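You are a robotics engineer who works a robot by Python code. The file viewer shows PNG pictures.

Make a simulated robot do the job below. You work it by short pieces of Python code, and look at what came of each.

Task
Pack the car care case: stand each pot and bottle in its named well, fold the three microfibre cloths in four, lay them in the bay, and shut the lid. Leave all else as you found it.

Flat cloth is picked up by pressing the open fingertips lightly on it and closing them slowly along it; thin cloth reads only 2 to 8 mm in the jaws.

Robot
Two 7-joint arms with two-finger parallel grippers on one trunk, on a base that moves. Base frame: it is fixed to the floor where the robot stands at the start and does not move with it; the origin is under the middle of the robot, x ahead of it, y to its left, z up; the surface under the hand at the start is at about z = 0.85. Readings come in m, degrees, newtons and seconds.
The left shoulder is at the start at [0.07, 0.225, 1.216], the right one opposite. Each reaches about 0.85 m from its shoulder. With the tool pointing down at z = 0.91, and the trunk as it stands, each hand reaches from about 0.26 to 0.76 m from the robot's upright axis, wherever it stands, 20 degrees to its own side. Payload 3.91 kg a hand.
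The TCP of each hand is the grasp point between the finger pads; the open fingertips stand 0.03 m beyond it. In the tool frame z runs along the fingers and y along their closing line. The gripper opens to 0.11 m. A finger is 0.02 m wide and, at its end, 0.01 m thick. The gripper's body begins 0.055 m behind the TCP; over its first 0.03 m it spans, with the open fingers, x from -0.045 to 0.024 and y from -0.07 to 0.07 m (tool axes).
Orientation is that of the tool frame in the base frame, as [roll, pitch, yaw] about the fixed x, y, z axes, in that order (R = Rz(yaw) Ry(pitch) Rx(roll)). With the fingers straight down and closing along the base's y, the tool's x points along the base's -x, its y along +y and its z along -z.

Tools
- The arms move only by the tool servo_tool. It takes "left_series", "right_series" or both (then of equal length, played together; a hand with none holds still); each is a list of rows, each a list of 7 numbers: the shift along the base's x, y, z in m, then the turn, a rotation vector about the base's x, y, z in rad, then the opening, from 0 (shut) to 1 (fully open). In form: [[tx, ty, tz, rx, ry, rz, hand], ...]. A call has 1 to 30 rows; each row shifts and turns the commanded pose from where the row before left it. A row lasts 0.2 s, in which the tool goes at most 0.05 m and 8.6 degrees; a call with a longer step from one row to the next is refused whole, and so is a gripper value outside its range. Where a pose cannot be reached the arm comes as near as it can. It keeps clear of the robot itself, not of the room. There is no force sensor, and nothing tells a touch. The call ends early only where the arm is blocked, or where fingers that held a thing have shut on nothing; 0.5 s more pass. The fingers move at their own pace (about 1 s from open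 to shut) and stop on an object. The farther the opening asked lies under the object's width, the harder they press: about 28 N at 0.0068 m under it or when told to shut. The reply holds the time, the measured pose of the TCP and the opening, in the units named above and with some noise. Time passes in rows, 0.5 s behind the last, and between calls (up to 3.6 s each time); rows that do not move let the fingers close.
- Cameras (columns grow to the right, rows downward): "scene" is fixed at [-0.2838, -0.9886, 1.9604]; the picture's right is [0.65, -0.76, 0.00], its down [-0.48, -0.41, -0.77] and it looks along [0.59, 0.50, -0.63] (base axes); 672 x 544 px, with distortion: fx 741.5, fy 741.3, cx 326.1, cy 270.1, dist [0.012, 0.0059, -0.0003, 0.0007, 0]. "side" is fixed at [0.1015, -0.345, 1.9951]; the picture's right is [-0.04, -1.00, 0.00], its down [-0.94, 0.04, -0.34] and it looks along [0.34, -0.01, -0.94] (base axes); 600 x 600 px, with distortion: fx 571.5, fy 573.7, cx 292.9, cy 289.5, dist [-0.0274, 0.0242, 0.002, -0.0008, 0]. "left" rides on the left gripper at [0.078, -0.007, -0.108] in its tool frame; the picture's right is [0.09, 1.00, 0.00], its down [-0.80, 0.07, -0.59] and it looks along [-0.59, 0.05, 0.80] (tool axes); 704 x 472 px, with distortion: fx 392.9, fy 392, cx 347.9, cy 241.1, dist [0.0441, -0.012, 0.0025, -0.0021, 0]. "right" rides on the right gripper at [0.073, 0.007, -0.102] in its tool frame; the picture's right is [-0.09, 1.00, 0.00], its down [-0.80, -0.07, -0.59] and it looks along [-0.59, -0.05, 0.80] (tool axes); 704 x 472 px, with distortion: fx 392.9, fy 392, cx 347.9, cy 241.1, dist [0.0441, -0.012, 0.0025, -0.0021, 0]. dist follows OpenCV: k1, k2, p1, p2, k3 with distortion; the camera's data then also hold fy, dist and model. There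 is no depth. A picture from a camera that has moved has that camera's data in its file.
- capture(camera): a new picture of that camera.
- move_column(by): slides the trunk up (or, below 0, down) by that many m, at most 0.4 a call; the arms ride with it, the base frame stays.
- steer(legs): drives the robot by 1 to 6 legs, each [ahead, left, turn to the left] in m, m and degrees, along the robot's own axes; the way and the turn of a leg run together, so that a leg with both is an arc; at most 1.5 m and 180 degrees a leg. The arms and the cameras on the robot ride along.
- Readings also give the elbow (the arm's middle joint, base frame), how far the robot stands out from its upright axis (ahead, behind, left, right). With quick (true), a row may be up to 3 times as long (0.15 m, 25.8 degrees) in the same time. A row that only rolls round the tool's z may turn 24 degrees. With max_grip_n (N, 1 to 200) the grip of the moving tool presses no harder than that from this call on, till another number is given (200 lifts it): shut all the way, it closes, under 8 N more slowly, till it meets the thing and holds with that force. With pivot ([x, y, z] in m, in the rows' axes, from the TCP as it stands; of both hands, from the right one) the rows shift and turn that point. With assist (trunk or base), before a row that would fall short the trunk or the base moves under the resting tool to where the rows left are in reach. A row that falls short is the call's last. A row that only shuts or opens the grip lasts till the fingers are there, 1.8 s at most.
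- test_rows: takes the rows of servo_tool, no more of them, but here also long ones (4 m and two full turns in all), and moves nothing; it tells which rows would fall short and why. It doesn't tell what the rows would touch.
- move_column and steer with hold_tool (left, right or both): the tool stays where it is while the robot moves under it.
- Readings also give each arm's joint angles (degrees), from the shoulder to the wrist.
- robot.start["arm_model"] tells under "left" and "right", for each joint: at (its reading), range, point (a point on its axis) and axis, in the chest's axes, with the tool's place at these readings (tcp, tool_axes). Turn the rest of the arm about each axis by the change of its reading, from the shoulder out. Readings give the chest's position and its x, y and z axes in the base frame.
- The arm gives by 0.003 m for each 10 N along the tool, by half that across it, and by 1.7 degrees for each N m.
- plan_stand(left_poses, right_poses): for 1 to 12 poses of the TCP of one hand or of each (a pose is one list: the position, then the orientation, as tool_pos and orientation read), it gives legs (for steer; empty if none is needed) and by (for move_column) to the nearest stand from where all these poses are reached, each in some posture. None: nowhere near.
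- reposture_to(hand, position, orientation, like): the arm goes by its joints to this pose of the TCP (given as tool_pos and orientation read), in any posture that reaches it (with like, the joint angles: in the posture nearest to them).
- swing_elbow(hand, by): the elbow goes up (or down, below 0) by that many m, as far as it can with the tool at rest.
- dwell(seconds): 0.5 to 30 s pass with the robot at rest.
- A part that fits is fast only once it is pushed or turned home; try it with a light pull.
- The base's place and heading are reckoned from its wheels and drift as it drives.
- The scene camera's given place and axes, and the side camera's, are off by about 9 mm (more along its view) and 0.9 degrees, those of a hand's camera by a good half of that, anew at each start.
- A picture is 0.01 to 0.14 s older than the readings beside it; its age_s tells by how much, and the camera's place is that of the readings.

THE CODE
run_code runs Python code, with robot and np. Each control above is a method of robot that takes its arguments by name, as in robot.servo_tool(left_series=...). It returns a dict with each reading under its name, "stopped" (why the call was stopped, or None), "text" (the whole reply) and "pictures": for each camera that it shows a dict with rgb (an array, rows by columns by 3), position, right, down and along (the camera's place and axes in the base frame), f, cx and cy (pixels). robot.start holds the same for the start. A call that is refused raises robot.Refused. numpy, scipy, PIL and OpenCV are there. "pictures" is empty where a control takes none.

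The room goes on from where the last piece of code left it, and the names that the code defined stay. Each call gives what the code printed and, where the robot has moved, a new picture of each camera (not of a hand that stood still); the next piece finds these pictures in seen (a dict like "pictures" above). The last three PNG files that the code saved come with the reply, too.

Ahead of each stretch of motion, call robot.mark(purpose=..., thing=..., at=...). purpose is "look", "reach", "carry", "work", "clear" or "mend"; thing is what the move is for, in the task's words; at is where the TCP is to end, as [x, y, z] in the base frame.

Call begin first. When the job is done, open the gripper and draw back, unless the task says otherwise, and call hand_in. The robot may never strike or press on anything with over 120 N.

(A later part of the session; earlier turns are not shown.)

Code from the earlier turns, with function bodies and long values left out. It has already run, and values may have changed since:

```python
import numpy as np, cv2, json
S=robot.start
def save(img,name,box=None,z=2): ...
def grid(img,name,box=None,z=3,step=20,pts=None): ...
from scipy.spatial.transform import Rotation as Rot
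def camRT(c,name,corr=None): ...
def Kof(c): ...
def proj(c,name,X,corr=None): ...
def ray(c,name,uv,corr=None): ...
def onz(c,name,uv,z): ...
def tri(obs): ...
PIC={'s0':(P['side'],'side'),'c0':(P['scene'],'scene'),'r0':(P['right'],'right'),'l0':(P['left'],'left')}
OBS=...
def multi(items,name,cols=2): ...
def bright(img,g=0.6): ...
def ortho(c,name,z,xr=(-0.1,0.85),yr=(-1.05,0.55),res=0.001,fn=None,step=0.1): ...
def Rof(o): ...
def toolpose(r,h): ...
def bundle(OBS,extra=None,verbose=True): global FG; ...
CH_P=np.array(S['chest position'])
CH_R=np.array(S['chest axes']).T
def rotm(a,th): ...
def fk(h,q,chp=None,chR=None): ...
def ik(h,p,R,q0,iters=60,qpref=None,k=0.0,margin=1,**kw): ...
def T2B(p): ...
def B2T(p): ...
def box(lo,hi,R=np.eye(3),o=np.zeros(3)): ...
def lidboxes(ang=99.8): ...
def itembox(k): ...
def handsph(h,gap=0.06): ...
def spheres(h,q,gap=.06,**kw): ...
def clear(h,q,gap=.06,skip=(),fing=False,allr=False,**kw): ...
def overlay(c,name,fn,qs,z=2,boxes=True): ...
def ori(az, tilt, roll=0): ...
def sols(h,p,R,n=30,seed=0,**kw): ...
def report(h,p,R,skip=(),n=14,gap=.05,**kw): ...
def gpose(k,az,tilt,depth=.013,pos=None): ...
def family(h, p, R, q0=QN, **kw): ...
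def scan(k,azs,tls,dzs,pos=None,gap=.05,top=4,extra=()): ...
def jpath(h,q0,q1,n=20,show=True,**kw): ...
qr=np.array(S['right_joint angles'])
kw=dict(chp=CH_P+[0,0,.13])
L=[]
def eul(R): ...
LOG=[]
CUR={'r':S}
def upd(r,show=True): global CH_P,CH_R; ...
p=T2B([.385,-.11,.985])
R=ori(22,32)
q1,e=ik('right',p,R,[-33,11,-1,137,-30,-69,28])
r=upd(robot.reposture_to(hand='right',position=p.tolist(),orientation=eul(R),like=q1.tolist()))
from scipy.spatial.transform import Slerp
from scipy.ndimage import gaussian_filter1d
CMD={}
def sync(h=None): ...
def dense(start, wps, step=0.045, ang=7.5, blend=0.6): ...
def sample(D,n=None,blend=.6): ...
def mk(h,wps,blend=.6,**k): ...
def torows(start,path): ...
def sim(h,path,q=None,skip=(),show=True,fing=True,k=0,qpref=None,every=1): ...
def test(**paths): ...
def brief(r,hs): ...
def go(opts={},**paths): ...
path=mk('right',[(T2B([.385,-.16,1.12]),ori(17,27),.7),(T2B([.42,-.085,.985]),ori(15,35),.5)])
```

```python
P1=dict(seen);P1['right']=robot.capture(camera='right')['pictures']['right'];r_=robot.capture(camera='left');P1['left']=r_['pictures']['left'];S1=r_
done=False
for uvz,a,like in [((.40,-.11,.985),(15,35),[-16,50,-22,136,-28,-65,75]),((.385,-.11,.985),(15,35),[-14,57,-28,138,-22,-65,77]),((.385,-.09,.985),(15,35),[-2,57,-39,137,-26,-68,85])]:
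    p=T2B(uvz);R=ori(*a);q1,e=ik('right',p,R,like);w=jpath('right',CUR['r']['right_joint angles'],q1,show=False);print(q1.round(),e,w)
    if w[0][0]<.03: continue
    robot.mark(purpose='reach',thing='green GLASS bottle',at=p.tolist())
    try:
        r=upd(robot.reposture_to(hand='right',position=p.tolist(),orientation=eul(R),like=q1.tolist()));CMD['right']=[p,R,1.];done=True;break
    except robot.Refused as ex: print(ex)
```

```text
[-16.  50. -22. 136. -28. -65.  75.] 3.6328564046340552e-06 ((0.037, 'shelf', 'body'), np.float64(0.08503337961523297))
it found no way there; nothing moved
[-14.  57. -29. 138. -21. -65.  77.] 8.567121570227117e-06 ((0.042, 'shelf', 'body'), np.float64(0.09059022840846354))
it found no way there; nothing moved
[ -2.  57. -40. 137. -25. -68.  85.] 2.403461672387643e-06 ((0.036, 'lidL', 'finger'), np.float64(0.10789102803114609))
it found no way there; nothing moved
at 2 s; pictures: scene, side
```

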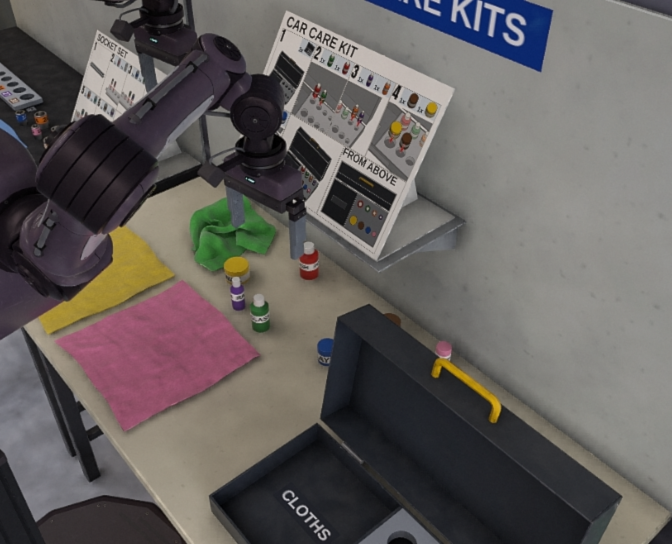

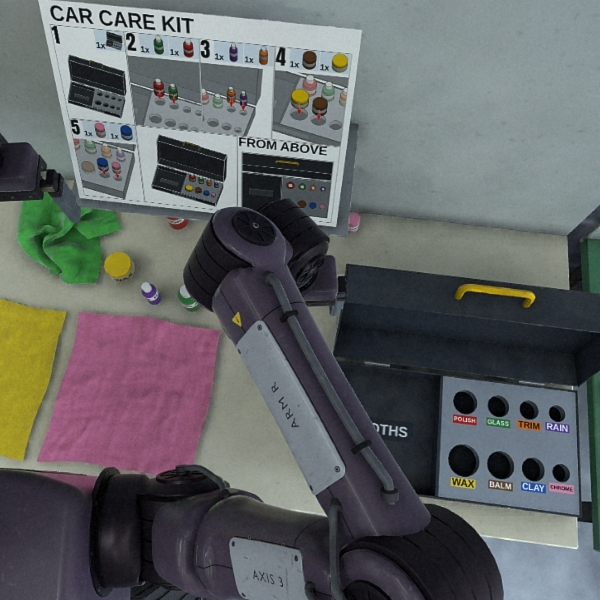

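```python
qr=np.array(CUR['r']['right_joint angles']);L=[]
for u in [.36,.39,.42,.45]:
  for v in [.02,-.03,-.08,-.13,-.19]:
    for z in [.95,.98,1.02]:
        for az,tl in [(15,20),(15,28),(30,20),(30,28),(0,20),(45,28)]:
            p=T2B([u,v,z]);R=ori(az,tl)
            for q in family('right',p,R)[::2]:
                if abs(q[4])>60 or q[3]>128 or q[5]<-105 or q[1]<5: continue
                w,dev=jpath('right',qr,q,n=14,show=False)
                L.append((w,round(float(dev),2),(u,v,z,az,tl),np.round(q).astype(int).tolist()))
L.sort(reverse=True)
for l in L[:25]:print(l)
```

```text
((0.037, 'lidL', 'finger'), 0.12, (0.36, -0.03, 0.95, 45, 28), [-11, 30, -21, 128, -57, -63, 59])
((0.036, 'shelf', 'body'), 0.1, (0.39, -0.08, 0.95, 30, 28), [-15, 33, -15, 128, -53, -63, 66])
((0.035, 'shelf', 'body'), 0.07, (0.42, -0.19, 0.95, 15, 28), [-20, 54, -6, 128, -49, -50, 87])
((0.035, 'green', 'finger'), 0.11, (0.36, -0.03, 0.95, 45, 28), [-20, 16, -12, 128, -54, -68, 40])
((0.033, 'lidL', 'finger'), 0.15, (0.36, -0.03, 0.98, 0, 20), [-13, 5, -20, 127, -59, -101, 87])
((0.033, 'lidL', 'finger'), 0.1, (0.39, -0.08, 0.95, 45, 28), [-4, 47, -23, 126, -58, -48, 71])
((0.032, 'shelf', 'body'), 0.15, (0.36, 0.02, 0.98, 30, 28), [-5, 22, -34, 128, -45, -82, 66])
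((0.032, 'shelf', 'body'), 0.08, (0.42, -0.13, 0.95, 30, 28), [-12, 43, -10, 125, -58, -52, 74])
((0.029, 'shelf', 'body'), 0.09, (0.42, -0.13, 0.95, 15, 28), [-12, 40, -13, 126, -53, -63, 84])
((0.029, 'shelf', 'body'), 0.07, (0.42, -0.19, 0.95, 15, 28), [-24, 36, 5, 127, -56, -56, 73])
((0.029, 'lidL', 'finger'), 0.11, (0.42, -0.08, 0.95, 30, 28), [-2, 40, -23, 123, -58, -58, 80])
((0.027, 'shelf', 'body'), 0.15, (0.36, -0.03, 0.95, 0, 20), [-9, 18, -29, 124, -45, -93, 87])
((0.026, 'lidL', 'finger'), 0.13, (0.39, -0.03, 0.95, 30, 28), [1, 36, -33, 124, -54, -67, 81])
((0.026, 'lidL', 'finger'), 0.12, (0.36, 0.02, 0.95, 30, 28), [87, 24, -123, 123, -51, -47, 159])
((0.026, 'lidL', 'finger'), 0.11, (0.39, -0.03, 0.95, 15, 28), [88, 30, -123, 123, -57, -47, 171])
((0.026, 'lidL', 'finger'), 0.09, (0.42, -0.13, 0.95, 30, 28), [-2, 57, -26, 126, -51, -46, 84])
((0.025, 'shelf', 'body'), 0.16, (0.36, 0.02, 0.95, 30, 20), [-8, 8, -25, 120, -58, -88, 65])
((0.025, 'shelf', 'body'), 0.12, (0.39, -0.03, 0.95, 30, 28), [-9, 28, -25, 125, -44, -71, 61])
((0.025, 'lidL', 'finger'), 0.17, (0.36, 0.02, 0.98, 15, 28), [3, 25, -43, 126, -40, -89, 84])
((0.025, 'lidL', 'finger'), 0.11, (0.36, 0.02, 0.95, 45, 28), [88, 31, -126, 125, -37, -42, 130])
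((0.025, 'green', 'finger'), 0.15, (0.36, 0.02, 0.95, 45, 28), [-6, 23, -30, 124, -50, -70, 55])
((0.024, 'shelf', 'body'), 0.14, (0.36, -0.03, 0.95, 15, 20), [-13, 18, -25, 126, -41, -87, 66])
((0.024, 'lidL', 'finger'), 0.13, (0.36, -0.03, 0.95, 45, 28), [1, 42, -36, 128, -55, -57, 74])
((0.024, 'lidL', 'finger'), 0.12, (0.36, 0.02, 0.98, 45, 28), [87, 35, -118, 128, -46, -41, 133])
((0.024, 'green', 'finger'), 0.16, (0.36, 0.02, 0.95, 30, 28), [2, 31, -45, 124, -34, -75, 68])
at 2 s; pictures: none, as the robot has not moved
```

```python
for mid,end in [(([.41,-.17,1.12],(10,5)),([.44,-.082,.985],(15,28))),(([.41,-.17,1.10],(25,10)),([.44,-.09,.985],(25,30))),(([.40,-.2,1.05],(25,10)),([.44,-.095,.975],(30,35))),(([.42,-.12,1.12],(30,10)),([.44,-.095,.975],(30,35)))]:
    path=mk('right',[(T2B(mid[0]),ori(*mid[1]),.7),(T2B(end[0]),ori(*end[1]),.5)])
    sim('right',path,every=2);test(right=path)
```

```text
0 [ 0.383 -0.285  1.3  ] [ 13 137   8 125 -76  50 130] elb [ 0.11 -0.41  1.57] (0.157, 'lidL', 'finger') 
2 [ 0.392 -0.246  1.238] [  4 132  13 132 -67  39 145] elb [ 0.15 -0.43  1.55] (0.116, 'lidL', 'finger') 
4 [ 0.404 -0.198  1.163] [-15 134  20 135 -55  24 158] elb [ 0.21 -0.41  1.55] (0.114, 'shelf', 'body') 
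6 [ 0.417 -0.149  1.088] [-35 141  26 135 -45   4 166] elb [ 0.29 -0.36  1.53] (0.087, 'shelf', 'body') 
8 [ 0.433 -0.102  1.015] [-58 146  33 130 -40 -24 167] elb [ 0.36 -0.33  1.47] (0.074, 'green', 'finger') 
10 [ 0.44  -0.082  0.985] [-65 146  33 128 -35 -33 162] elb [ 0.37 -0.33  1.44] (0.05, 'green', 'finger') ERR 0.012
test: right hand would fall short: row 11 (row 11: joint 1, 2 at its end (1 is at the shoulder); short by 0.008 m and 1.0 degrees; another posture of the arm reaches the last pose; with assist the robot looks for a place from which the rows are in reach)
0 [ 0.383 -0.286  1.3  ] [ 13 137   8 125 -76  50 129] elb [ 0.11 -0.41  1.57] (0.157, 'lidL', 'finger') 
2 [ 0.391 -0.249  1.237] [  6 131  11 133 -67  38 139] elb [ 0.14 -0.43  1.55] (0.113, 'lidL', 'finger') 
4 [ 0.402 -0.205  1.16 ] [-11 130  15 137 -55  21 145] elb [ 0.2  -0.42  1.54] (0.11, 'shelf', 'body') 
6 [ 0.414 -0.159  1.085] [-33 136  21 137 -42   1 148] elb [ 0.27 -0.39  1.52] (0.082, 'shelf', 'body') 
8 [ 0.432 -0.11   1.014] [-54 142  25 132 -29 -25 148] elb [ 0.34 -0.35  1.47] (0.078, 'green', 'finger') 
10 [ 0.44  -0.09   0.985] [-63 146  26 128 -23 -34 146] elb [ 0.36 -0.33  1.44] (0.043, 'green', 'finger') 
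test: every row is in reach
0 [ 0.383 -0.287  1.299] [ 13 137   8 125 -76  50 129] elb [ 0.11 -0.41  1.57] (0.156, 'lidL', 'finger') 
2 [ 0.387 -0.263  1.231] [  9 130   7 133 -68  37 137] elb [ 0.14 -0.44  1.54] (0.102, 'lidL', 'finger') 
4 [ 0.393 -0.234  1.147] [ -6 126   8 138 -57  19 140] elb [ 0.19 -0.44  1.52] (0.09, 'lidL', 'finger') 
6 [ 0.4   -0.203  1.066] [-29 128  13 137 -45   0 139] elb [ 0.25 -0.42  1.5 ] (0.094, 'shelf', 'body') 
8 [ 0.419 -0.149  1.014] [-50 131  19 134 -30 -21 136] elb [ 0.31 -0.4   1.46] (0.094, 'green', 'finger') 
10 [ 0.438 -0.1    0.978] [-65 139  22 129 -10 -37 128] elb [ 0.35 -0.36  1.43] (0.043, 'green', 'finger') 
11 [ 0.44  -0.095  0.975] [-65 143  19 128  -7 -38 129] elb [ 0.36 -0.35  1.43] (0.037, 'green', 'finger') 
test: every row is in reach
0 [ 0.383 -0.285  1.301] [ 13 138   8 125 -76  51 129] elb [ 0.11 -0.41  1.57] (0.158, 'lidL', 'finger') 
2 [ 0.393 -0.24   1.251] [  5 133  14 132 -67  41 139] elb [ 0.14 -0.42  1.56] (0.128, 'lidL', 'finger') 
4 [ 0.406 -0.183  1.189] [-11 135  22 135 -55  28 147] elb [ 0.2  -0.41  1.55] (0.112, 'shelf', 'finger') 
6 [ 0.419 -0.13   1.125] [-29 142  28 135 -44  12 151] elb [ 0.27 -0.37  1.55] (0.078, 'shelf', 'body') 
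8 [ 0.43  -0.107  1.046] [-46 143  24 134 -31 -16 146] elb [ 0.32 -0.35  1.5 ] (0.077, 'shelf', 'body') 
10 [ 0.439 -0.096  0.981] [-64 142  20 129 -10 -36 130] elb [ 0.36 -0.35  1.44] (0.042, 'green', 'finger') 
11 [ 0.44  -0.095  0.975] [-65 143  19 128  -7 -38 129] elb [ 0.36 -0.35  1.43] (0.037, 'green', 'finger') 
test: every row is in reach
at 2 s; pictures: scene, side
```

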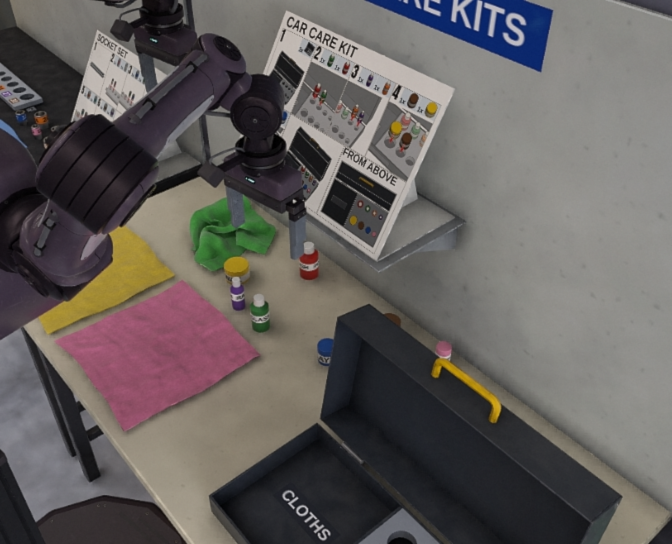

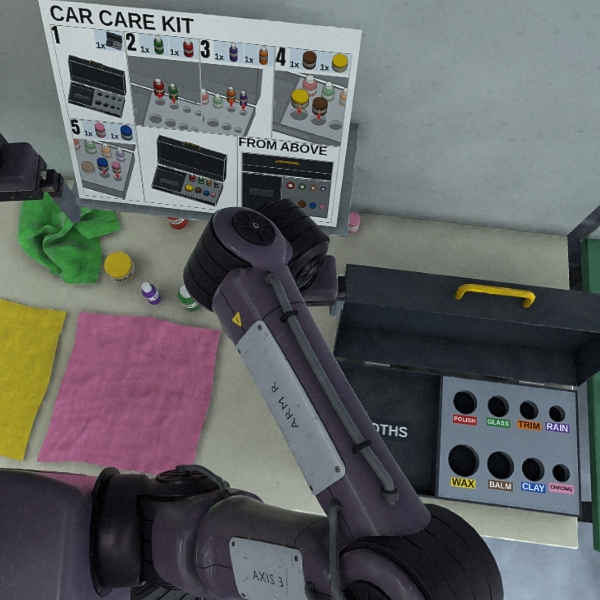

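```python
path=mk('right',[(T2B([.40,-.19,1.06]),ori(25,10),.7),(T2B([.44,-.097,.978]),ori(28,34),.5)])
w,q=sim('right',path,show=False);print(w);test(right=path)
robot.mark(purpose='reach',thing='green GLASS bottle',at=path[-1][0].tolist())
r=go(right=path)
def selfmotion(h,q,dz,n=60,show=True):
    p,R,pts,_=fk(h,q);z0=pts[3][2];q=np.array(q,float);prev=None;w=(9,)
    for i in range(n):
        t,Rt,pts,axs=fk(h,q);J=np.r_[np.cross(axs,t-pts).T,0.3*axs.T];nn=np.linalg.svd(J)[2][-1]
        de=(np.cross(axs[:3],pts[3]-pts[:3]).T@nn[:3])[2];nn*=np.sign(de*dz)
        if prev is not None and nn@prev<0: break
        prev=nn;q2,e=ik(h,p,R,q+nn*8,iters=10)
        if np.abs(q2-q).max()<1: break
        q=q2;c=clear(h,q);w=min(w,c);el=fk(h,q)[2][3]
        if show and i%3==0: print(np.round(q),B2T(el).round(2),c)
        if abs(el[2]-z0)>=abs(dz):break
    return w,q
selfmotion('right',r['right_joint angles'],-.4)
```

```text
(0.041, 'green', 'finger')
test: every row is in reach
right T [ 0.438  -0.0962  0.9795] err mm [-1.9  1.1  1.5] deg 0.2 gap 0.0552 q [-66 138  24 130 -14 -39 131] elb [ 0.35 -0.37  1.42] (0.117, 'shelf', 'body')
t 5.7 chest [0.0048, -0.0018, 1.346] stopped None {"right joints allow a turn about the tool's z of": [40.0, -310.0]}
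[-65. 141.  22. 130. -12. -39. 132.] [ 0.36 -0.35  1.43] (0.117, 'shelf', 'body')
at 6 s; pictures: scene, right, side
```

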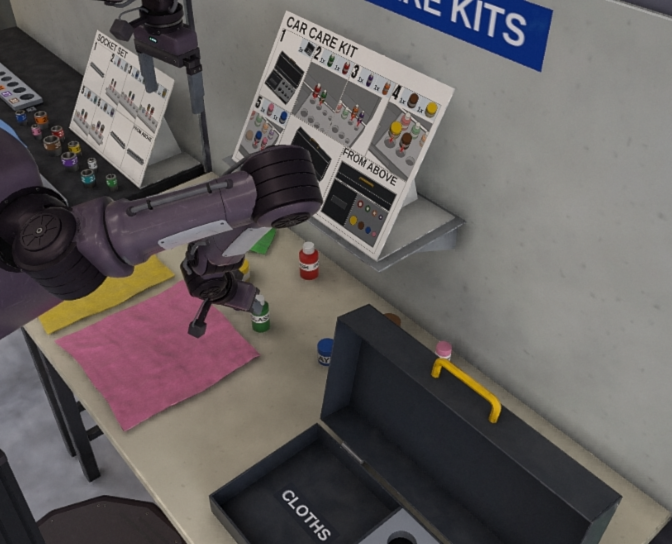

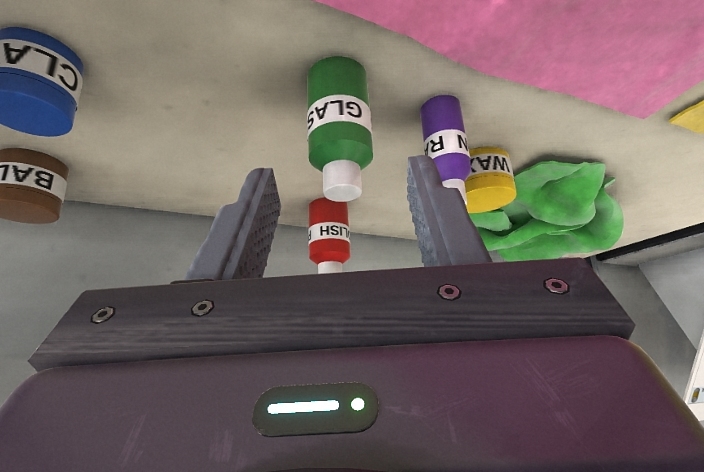

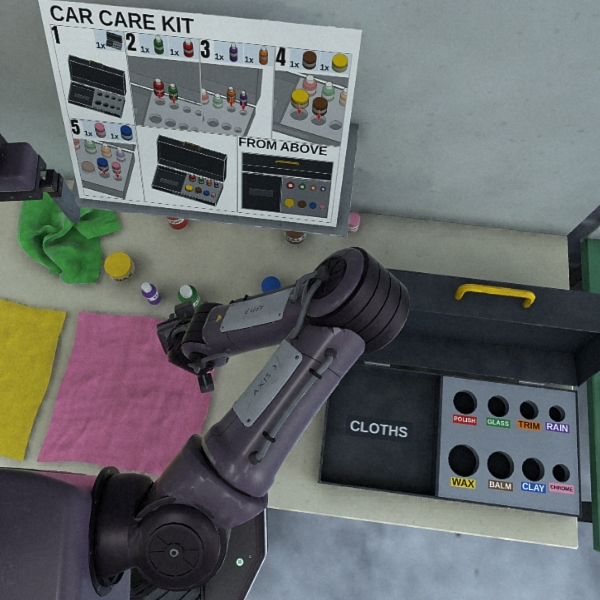

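```python
P2=dict(seen);S2=CUR['r']
qr=np.array(CUR['r']['right_joint angles']);L=[]
for u,v,z in [(.44,-.097,.978),(.455,-.09,.975),(.43,-.1,1.0),(.44,-.097,1.02),(.42,-.1,.98)]:
    for az,tl in [(28,34),(20,28),(15,25)]:
        p=T2B([u,v,z]);R=ori(az,tl)
        for q in family('right',p,R)[::2]:
            if abs(q[4])>60 or q[5]<-108 or q[1]<0: continue
            w,dev=jpath('right',qr,q,n=20,show=False)
            zmin=min(fk('right',qr*(1-f)+q*f)[0][2] for f in np.linspace(0,1,21))
            L.append((w,round(float(dev),2),round(float(zmin),3),(u,v,z,az,tl),np.round(q).astype(int).tolist()))
L.sort(reverse=True)
for l in L[:20]:print(l)
grid(P2['right']['rgb'],'a.png',(280,40,540,290),6,10)
grid(P1['right']['rgb'],'b.png',(160,20,720,290),3.2,20)
grid(P1['left']['rgb'],'c.png',(0,0,660,250),2.8,20)
```

```text
((0.022, 'lidL', 'finger'), 0.18, 0.967, (0.42, -0.1, 0.98, 28, 34), [-7, 51, -21, 131, -46, -54, 79])
((0.019, 'lidL', 'finger'), 0.19, 0.962, (0.42, -0.1, 0.98, 28, 34), [-16, 34, -8, 131, -51, -58, 65])
((0.014, 'lidL', 'finger'), 0.19, 0.981, (0.43, -0.1, 1.0, 28, 34), [5, 57, -29, 131, -54, -51, 94])
((0.013, 'lidL', 'finger'), 0.19, 0.971, (0.42, -0.1, 0.98, 28, 34), [7, 62, -38, 131, -41, -50, 89])
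((0.01, 'lidL', 'finger'), 0.19, 0.957, (0.42, -0.1, 0.98, 28, 34), [-22, 17, 1, 130, -51, -64, 47])
((0.009, 'lidL', 'finger'), 0.2, 0.965, (0.44, -0.097, 0.978, 28, 34), [-3, 49, -22, 127, -49, -53, 79])
((0.005, 'lidL', 'finger'), 0.2, 0.96, (0.44, -0.097, 0.978, 28, 34), [-12, 33, -8, 127, -53, -58, 65])
((0.003, 'lidL', 'finger'), 0.2, 0.953, (0.42, -0.1, 0.98, 28, 34), [-25, 1, 6, 131, -45, -68, 26])
((0.002, 'lidL', 'finger'), 0.2, 0.981, (0.43, -0.1, 1.0, 28, 34), [21, 65, -47, 132, -48, -48, 100])
((0.001, 'lidL', 'finger'), 0.21, 0.968, (0.44, -0.097, 0.978, 28, 34), [11, 60, -39, 128, -44, -49, 90])
((-0.002, 'lidL', 'finger'), 0.21, 0.956, (0.42, -0.1, 0.98, 20, 28), [-25, 3, -10, 131, 6, -78, -7])
((-0.003, 'lidL', 'finger'), 0.21, 0.959, (0.455, -0.09, 0.975, 28, 34), [-3, 42, -19, 124, -51, -55, 75])
((-0.003, 'lidL', 'finger'), 0.21, 0.954, (0.42, -0.1, 0.98, 20, 28), [-24, 3, -5, 131, -15, -78, 11])
((-0.004, 'lidL', 'finger'), 0.21, 0.973, (0.42, -0.1, 0.98, 28, 34), [24, 67, -57, 131, -37, -48, 95])
((-0.004, 'lidL', 'finger'), 0.21, 0.972, (0.43, -0.1, 1.0, 20, 28), [-22, 2, -9, 132, 5, -83, -6])
((-0.004, 'lidL', 'finger'), 0.21, 0.955, (0.44, -0.097, 0.978, 28, 34), [-17, 15, 1, 127, -54, -64, 47])
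((-0.007, 'lidL', 'finger'), 0.22, 0.963, (0.455, -0.09, 0.975, 28, 34), [10, 54, -35, 124, -47, -50, 87])
((-0.007, 'lidL', 'finger'), 0.22, 0.954, (0.455, -0.09, 0.975, 28, 34), [-11, 26, -6, 124, -54, -61, 59])
((-0.007, 'lidL', 'finger'), 0.21, 0.976, (0.43, -0.1, 1.0, 20, 28), [-20, 5, -15, 132, 27, -83, -22])
((-0.008, 'lidtop', 'finger'), 0.23, 0.981, (0.44, -0.097, 1.02, 20, 28), [-11, 12, -24, 131, 50, -89, -33])
at 6 s; pictures: a.png, b.png, c.png
```

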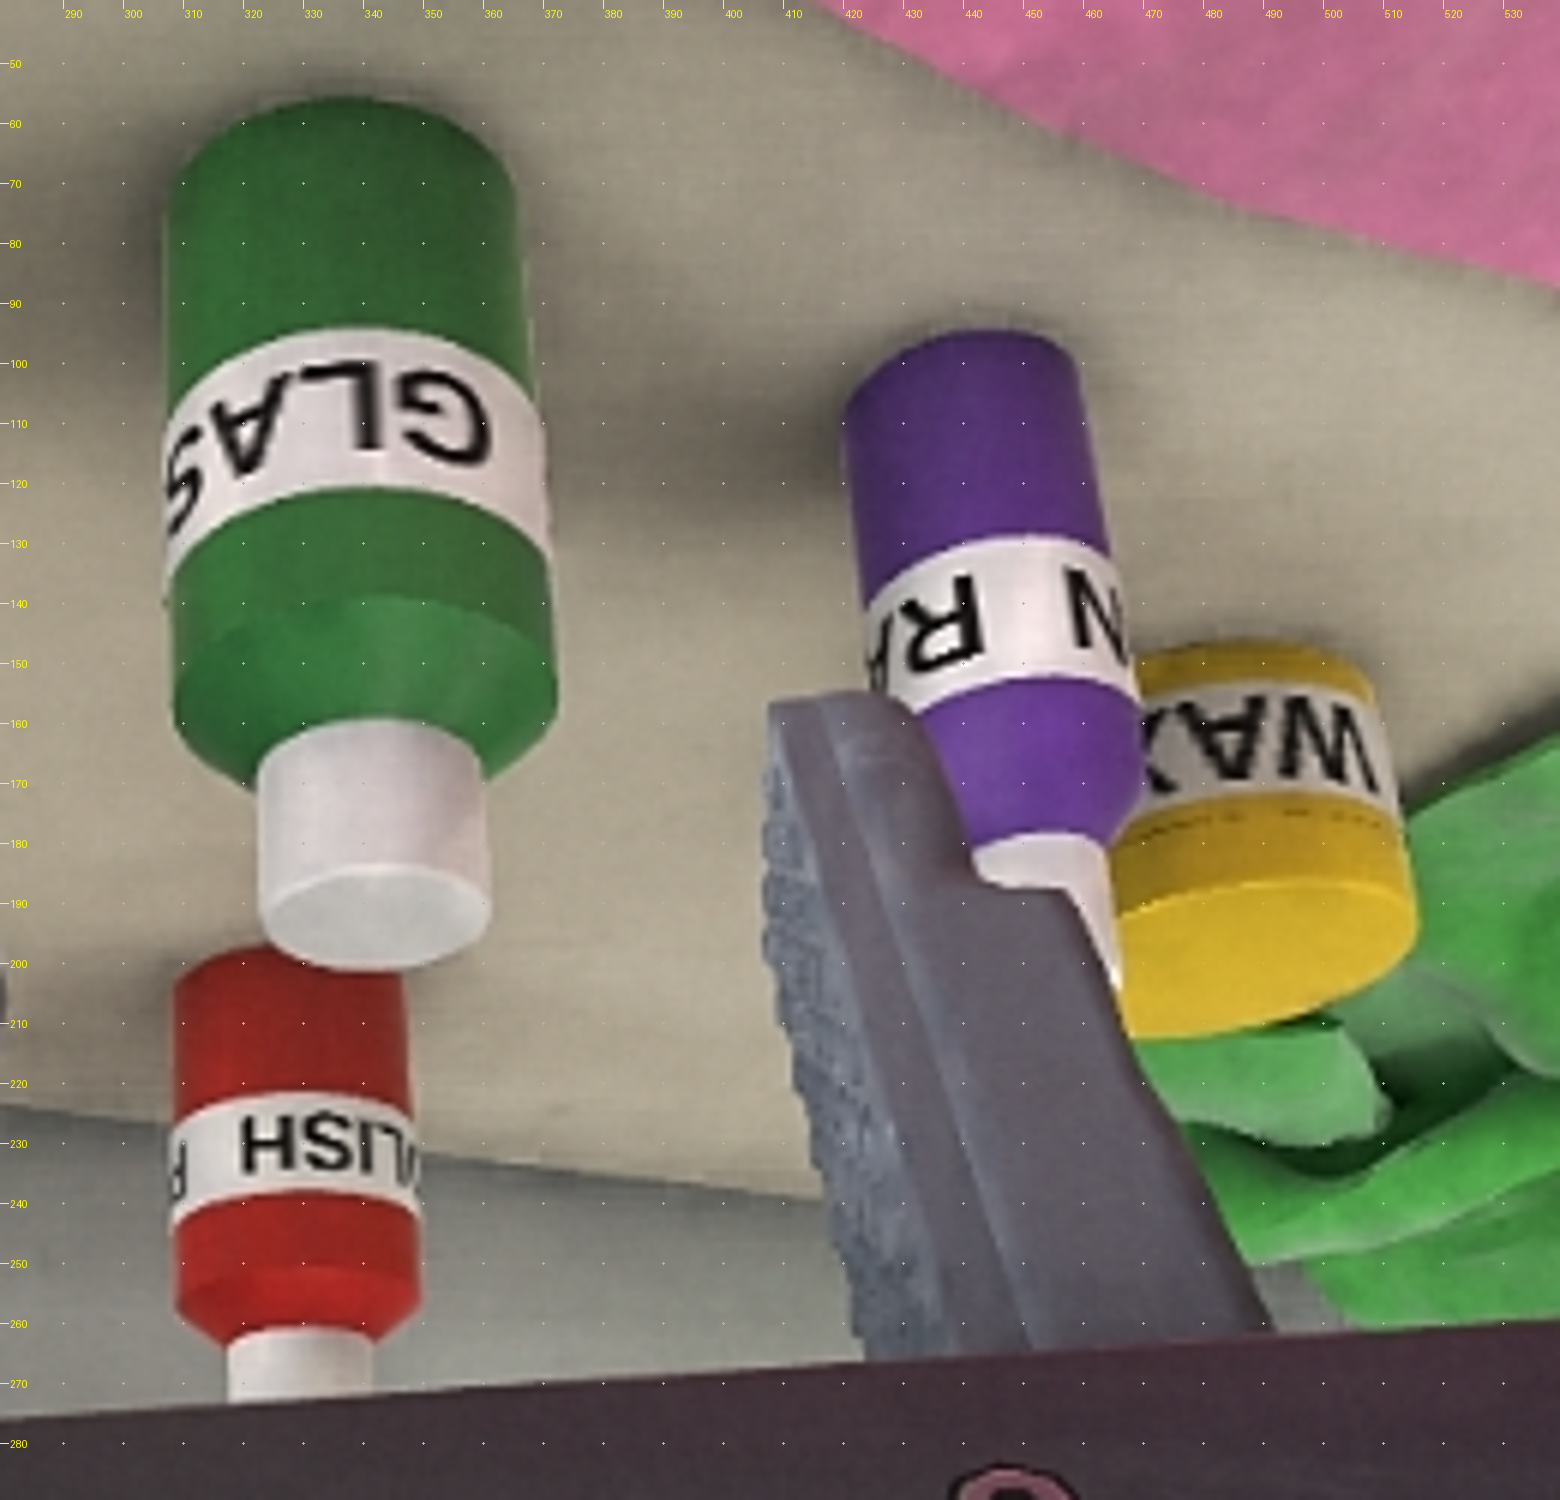

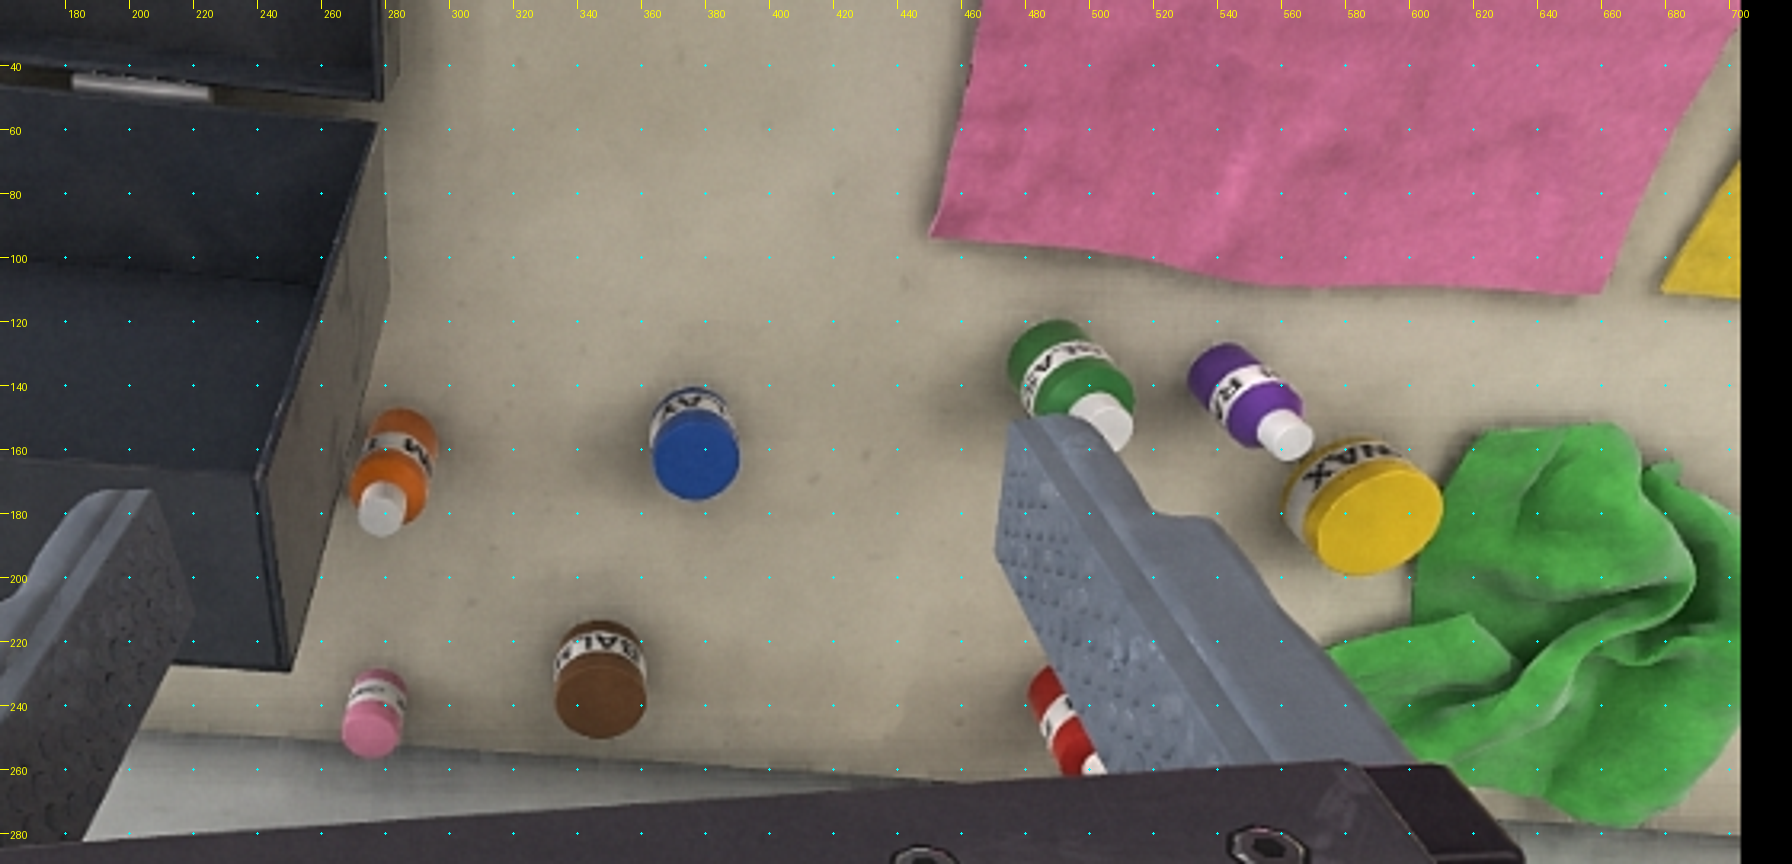

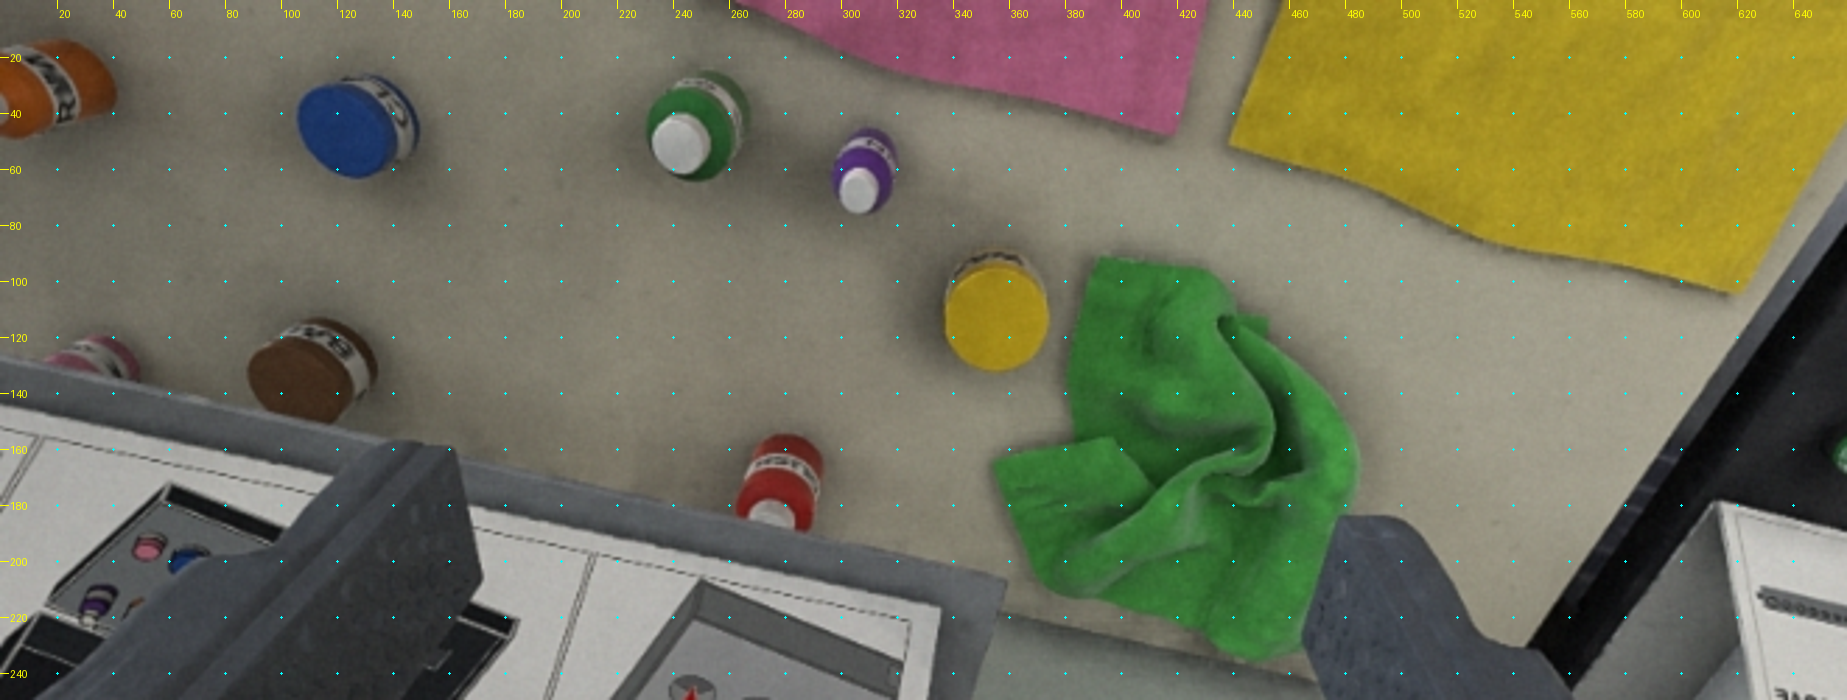

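```python
def jpath(h,q0,q1,n=20,show=True,gap=None,skip=(),**kw):
    gap=CUR['r'][h+'_finger_gap'] if gap is None else gap
    q0=np.array(q0,float);q1=np.array(q1,float);a=fk(h,q0,**kw)[0];b=fk(h,q1,**kw)[0];w=(9,);dev=0
    for f in np.linspace(0,1,n+1):
        q=q0*(1-f)+q1*f;t,R,pts,_=fk(h,q,**kw);c=clear(h,q,gap,skip,fing=True,**kw);w=min(w,c)
        s=np.clip((t-a)@(b-a)/max(1e-9,(b-a)@(b-a)),0,1);dev=max(dev,np.linalg.norm(t-a-s*(b-a)))
        if show: print(round(f,2),B2T(t).round(3),B2T(pts[3]).round(2),c)
    return w,round(float(dev),3)
L=[]
for u in [.38,.41,.44]:
  for v in [-.08,-.13,-.18]:
   for z in [.96,.99]:
    for az,tl in [(28,34),(35,25),(20,22)]:
        p=T2B([u,v,z]);R=ori(az,tl)
        for q in family('right',p,R)[::2]:
            if abs(q[4])>68 or q[5]<-108 or q[1]<15 or q[3]>132: continue
            w,dev=jpath('right',qr,q,n=20,show=False)
            L.append((w,dev,(u,v,z,az,tl),np.round(q).astype(int).tolist()))
L.sort(reverse=True)
for l in L[:20]:print(l)
```

```text
((0.044, 'green', 'finger'), 0.083, (0.41, -0.18, 0.96, 28, 34), [-34, 55, 2, 131, -37, -40, 66])
((0.044, 'green', 'finger'), 0.075, (0.41, -0.18, 0.96, 28, 34), [-29, 73, -9, 131, -26, -37, 76])
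((0.04, 'lidL', 'body'), 0.091, (0.41, -0.18, 0.96, 28, 34), [-14, 82, -28, 132, -20, -35, 81])
((0.037, 'lidL', 'body'), 0.144, (0.41, -0.13, 0.96, 28, 34), [-22, 50, -11, 131, -37, -49, 66])
((0.033, 'lidL', 'body'), 0.149, (0.41, -0.13, 0.96, 28, 34), [-11, 64, -26, 131, -30, -46, 77])
((0.03, 'lidL', 'body'), 0.153, (0.41, -0.13, 0.96, 28, 34), [-27, 31, 0, 130, -44, -54, 51])
((0.03, 'lidL', 'body'), 0.104, (0.41, -0.18, 0.96, 28, 34), [-32, 35, 11, 130, -49, -45, 55])
((0.029, 'lidL', 'body'), 0.095, (0.44, -0.18, 0.96, 28, 34), [-18, 69, -15, 127, -33, -36, 78])
((0.027, 'lidL', 'body'), 0.189, (0.41, -0.08, 0.96, 28, 34), [-25, 21, -9, 129, -29, -63, 34])
((0.027, 'lidL', 'body'), 0.187, (0.41, -0.08, 0.96, 28, 34), [-18, 36, -16, 129, -34, -60, 54])
((0.025, 'lidL', 'body'), 0.15, (0.44, -0.13, 0.99, 28, 34), [-8, 54, -14, 130, -52, -47, 83])
((0.024, 'lidL', 'body'), 0.205, (0.38, -0.08, 0.96, 20, 22), [-24, 15, -23, 131, 20, -82, -3])
((0.024, 'lidL', 'body'), 0.101, (0.44, -0.18, 0.96, 28, 34), [-24, 53, -1, 126, -43, -40, 68])
((0.023, 'lidL', 'body'), 0.191, (0.41, -0.08, 0.96, 28, 34), [-7, 50, -29, 129, -34, -56, 71])
((0.019, 'lidL', 'body'), 0.168, (0.41, -0.13, 0.96, 28, 34), [6, 72, -45, 131, -26, -45, 83])
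((0.019, 'lidL', 'body'), 0.157, (0.44, -0.13, 0.99, 28, 34), [5, 66, -32, 130, -44, -43, 91])
((0.019, 'lidL', 'body'), 0.119, (0.41, -0.18, 0.96, 28, 34), [5, 84, -48, 132, -17, -35, 83])
((0.018, 'lidL', 'body'), 0.159, (0.44, -0.13, 0.99, 28, 34), [-14, 37, -1, 129, -61, -53, 72])
((0.017, 'lidL', 'finger'), 0.214, (0.38, -0.08, 0.96, 20, 22), [-21, 16, -29, 130, 42, -82, -19])
((0.016, 'lidL', 'body'), 0.162, (0.44, -0.13, 0.96, 28, 34), [-6, 59, -24, 126, -38, -45, 77])
at 6 s; pictures: none, as the robot has not moved
```

```python
PIC.update({'r1':(P1['right'],'right'),'l1':(P1['left'],'left'),'r2':(P2['right'],'right')})
def add(p,d):
    for n,uv in d.items(): OBS.setdefault(n,{})[p]=uv
add('r1',{'pinkFR':(450.1,93.6),'pinkFL':(660.1,111.1),'yelFR':(678.3,110.8),'blue':(376.7,163.6),'orange':(278.3,180.8),'brown':(347.3,239.2),'pink':(275.4,249.5),'purple':(562.3,157),'yellow':(590.4,182.3),'baseBL':(279.5,51.1),'lidBFL':(277.6,57.3),'lidTFL':(240.1,168.3),'lidTBL':(250.4,229.2),'h1':(225.1,49.2),'h2':(182.3,45.1)})
add('l1',{'pinkFL':(418.1,48.4),'yelFR':(438.4,51.6),'yelFL':(618.4,104.1),'blue':(121.6,46.3),'green':(241.6,51.6),'purple':(305.6,68.8),'yellow':(355.2,112.7),'gc1':(353.8,164.1),'gc2':(391.3,91.3),'brown':(105.6,135.2)})
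add('r0',{'orange':(262.4,232.4)});add('l0',{'brown':(52.8,175.3)})
add('r2',{'green':(342,192.3)})
X=bundle(OBS)
grid(P2['right']['rgb'],'a.png',(0,0,300,240),5,10)
grid(P2['right']['rgb'],'b.png',(440,60,704,280),5,10)
grid(P2['side']['rgb'],'c.png',(240,250,480,520),5,10)
```

```text
scene [ 2.0859  4.4985 10.5173] [-0.8133 -0.166   0.6043]
side [ 3.6641 -5.9218 -2.2656] [-0.4678 -0.125   0.2623]
left [11.309  -2.9217 13.8234] [-0.0117 -0.4541  0.069 ]
right [  2.9628   4.9215 -16.8479] [-0.0486  0.0767 -0.0145]
finger [0.0096 0.0551 0.0299]
l0 [[0.1, -0.6], [0.3, 0.4], [0.4, 0.4], [-0.6, -0.1]]
r0 [[-0.2, 0.2], [0.1, 0.4], [-0.0, -0.4]]
pinkFL [0.4748 0.0876 0.8586] [('s0', [0.1, -0.0]), ('c0', [0.3, -0.8]), ('l0', [-0.1, -0.1]), ('r1', [-0.5, 0.2]), ('l1', [0.9, -0.5])]
pinkFR [ 0.4232 -0.2075  0.8533] [('c0', [0.2, -0.0]), ('r0', [0.0, 0.0]), ('r1', [0.0, -0.1])]
yelFR [0.478  0.1169 0.8538] [('s0', [0.4, 0.1]), ('l0', [0.2, 0.5]), ('r1', [0.1, -0.4]), ('l1', [-0.2, -0.1])]
yelFL [0.5282 0.4055 0.862 ] [('c0', [-0.3, -0.9]), ('l0', [-1.4, -0.4]), ('l1', [1.2, 0.1])]
purple [ 0.5007 -0.0673  0.9242] [('s0', [0.3, 0.0]), ('c0', [0.9, 1.1]), ('r0', [0.5, 1.0]), ('l0', [0.2, -0.6]), ('r1', [-0.2, 0.1]), ('l1', [0.2, -0.1])]
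green [ 0.4861 -0.1473  0.9315] [('s0', [-0.3, -0.2]), ('c0', [-0.4, 0.0]), ('l0', [-0.4, 0.1]), ('l1', [0.2, -0.0]), ('r2', [-0.0, -0.1])]
yellow [0.5657 0.0043 0.8873] [('s0', [-0.1, 0.7]), ('r0', [0.2, -0.3]), ('l0', [-0.1, -0.2]), ('r1', [-0.2, 0.3]), ('l1', [-0.1, 0.7])]
red [ 0.6811 -0.1137  0.9316] [('c0', [-0.4, 0.6]), ('l0', [-0.1, 0.4])]
blue [ 0.504  -0.3163  0.8884] [('c0', [0.4, 0.3]), ('r0', [0.1, 0.6]), ('l0', [0.0, -0.4]), ('r1', [0.3, -0.2]), ('l1', [0.0, 0.0])]
pink [ 0.6471 -0.4967  0.8906] [('s0', [-0.3, -0.1]), ('c0', [0.0, -0.0]), ('r1', [-0.2, -0.1])]
gc1 [0.663  0.0116 0.8547] [('s0', [-0.0, -0.2]), ('l0', [-0.0, -0.0]), ('l1', [0.1, -0.2])]
gc2 [0.5391 0.0581 0.8521] [('s0', [-0.2, 0.2]), ('l0', [-0.2, -0.1]), ('l1', [0.1, 0.2])]
lidTBL [ 0.4566 -0.4503  1.1118] [('s0', [0.0, -0.3]), ('c0', [-0.1, -0.0]), ('r1', [-0.0, -0.1])]
lidTFL [ 0.3861 -0.439   1.1262] [('s0', [0.8, -0.6]), ('c0', [-0.2, -0.2]), ('r1', [0.2, -0.3])]
lidBFL [ 0.3475 -0.4318  0.9013] [('s0', [-0.6, 0.6]), ('c0', [-0.3, 0.3]), ('r0', [-0.3, 0.1]), ('r1', [0.0, 0.4])]
baseBL [ 0.3415 -0.43    0.8943] [('s0', [-0.6, -0.4]), ('c0', [0.0, 0.1]), ('r0', [0.2, -0.1]), ('r1', [-0.6, -0.0])]
trayBL [ 0.2997 -0.6454  0.8943] [('s0', [0.2, 0.4]), ('c0', [0.2, -0.2]), ('r0', [0.1, -0.0])]
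h1 [ 0.3333 -0.4943  0.8981] [('s0', [-0.1, -0.3]), ('c0', [0.0, -0.0]), ('r0', [0.4, 0.0]), ('r1', [-0.6, -0.2])]
h2 [ 0.3257 -0.5442  0.8962] [('s0', [0.3, 0.1]), ('c0', [-0.4, 0.1]), ('r0', [0.1, 0.2]), ('r1', [-0.1, 0.0])]
hfL [ 0.3884 -0.6262  1.1197] [('s0', [-0.1, 0.1]), ('c0', [0.1, -0.1])]
hfR [ 0.3699 -0.7349  1.12  ] [('s0', [-0.2, 0.4]), ('c0', [0.3, -0.2])]
shelfFR [ 0.4819 -0.4484  1.1652] [('s0', [-0.1, 0.1]), ('c0', [0.1, -0.1])]
sheetBR [ 0.5    -0.4318  1.167 ] [('s0', [0.1, -0.3]), ('c0', [-0.3, 0.2])]
sheetTR [ 0.6477 -0.4574  1.4279] [('s0', [0.1, -0.1]), ('c0', [-0.1, 0.1])]
orange [ 0.5021 -0.459   0.9231] [('r1', [-0.2, -0.1]), ('r0', [0.2, 0.1])]
brown [ 0.633  -0.3713  0.8936] [('r1', [0.3, -0.8]), ('l1', [-0.7, 1.2]), ('l0', [0.2, -0.2])]
at 6 s; pictures: a.png, b.png, c.png
```

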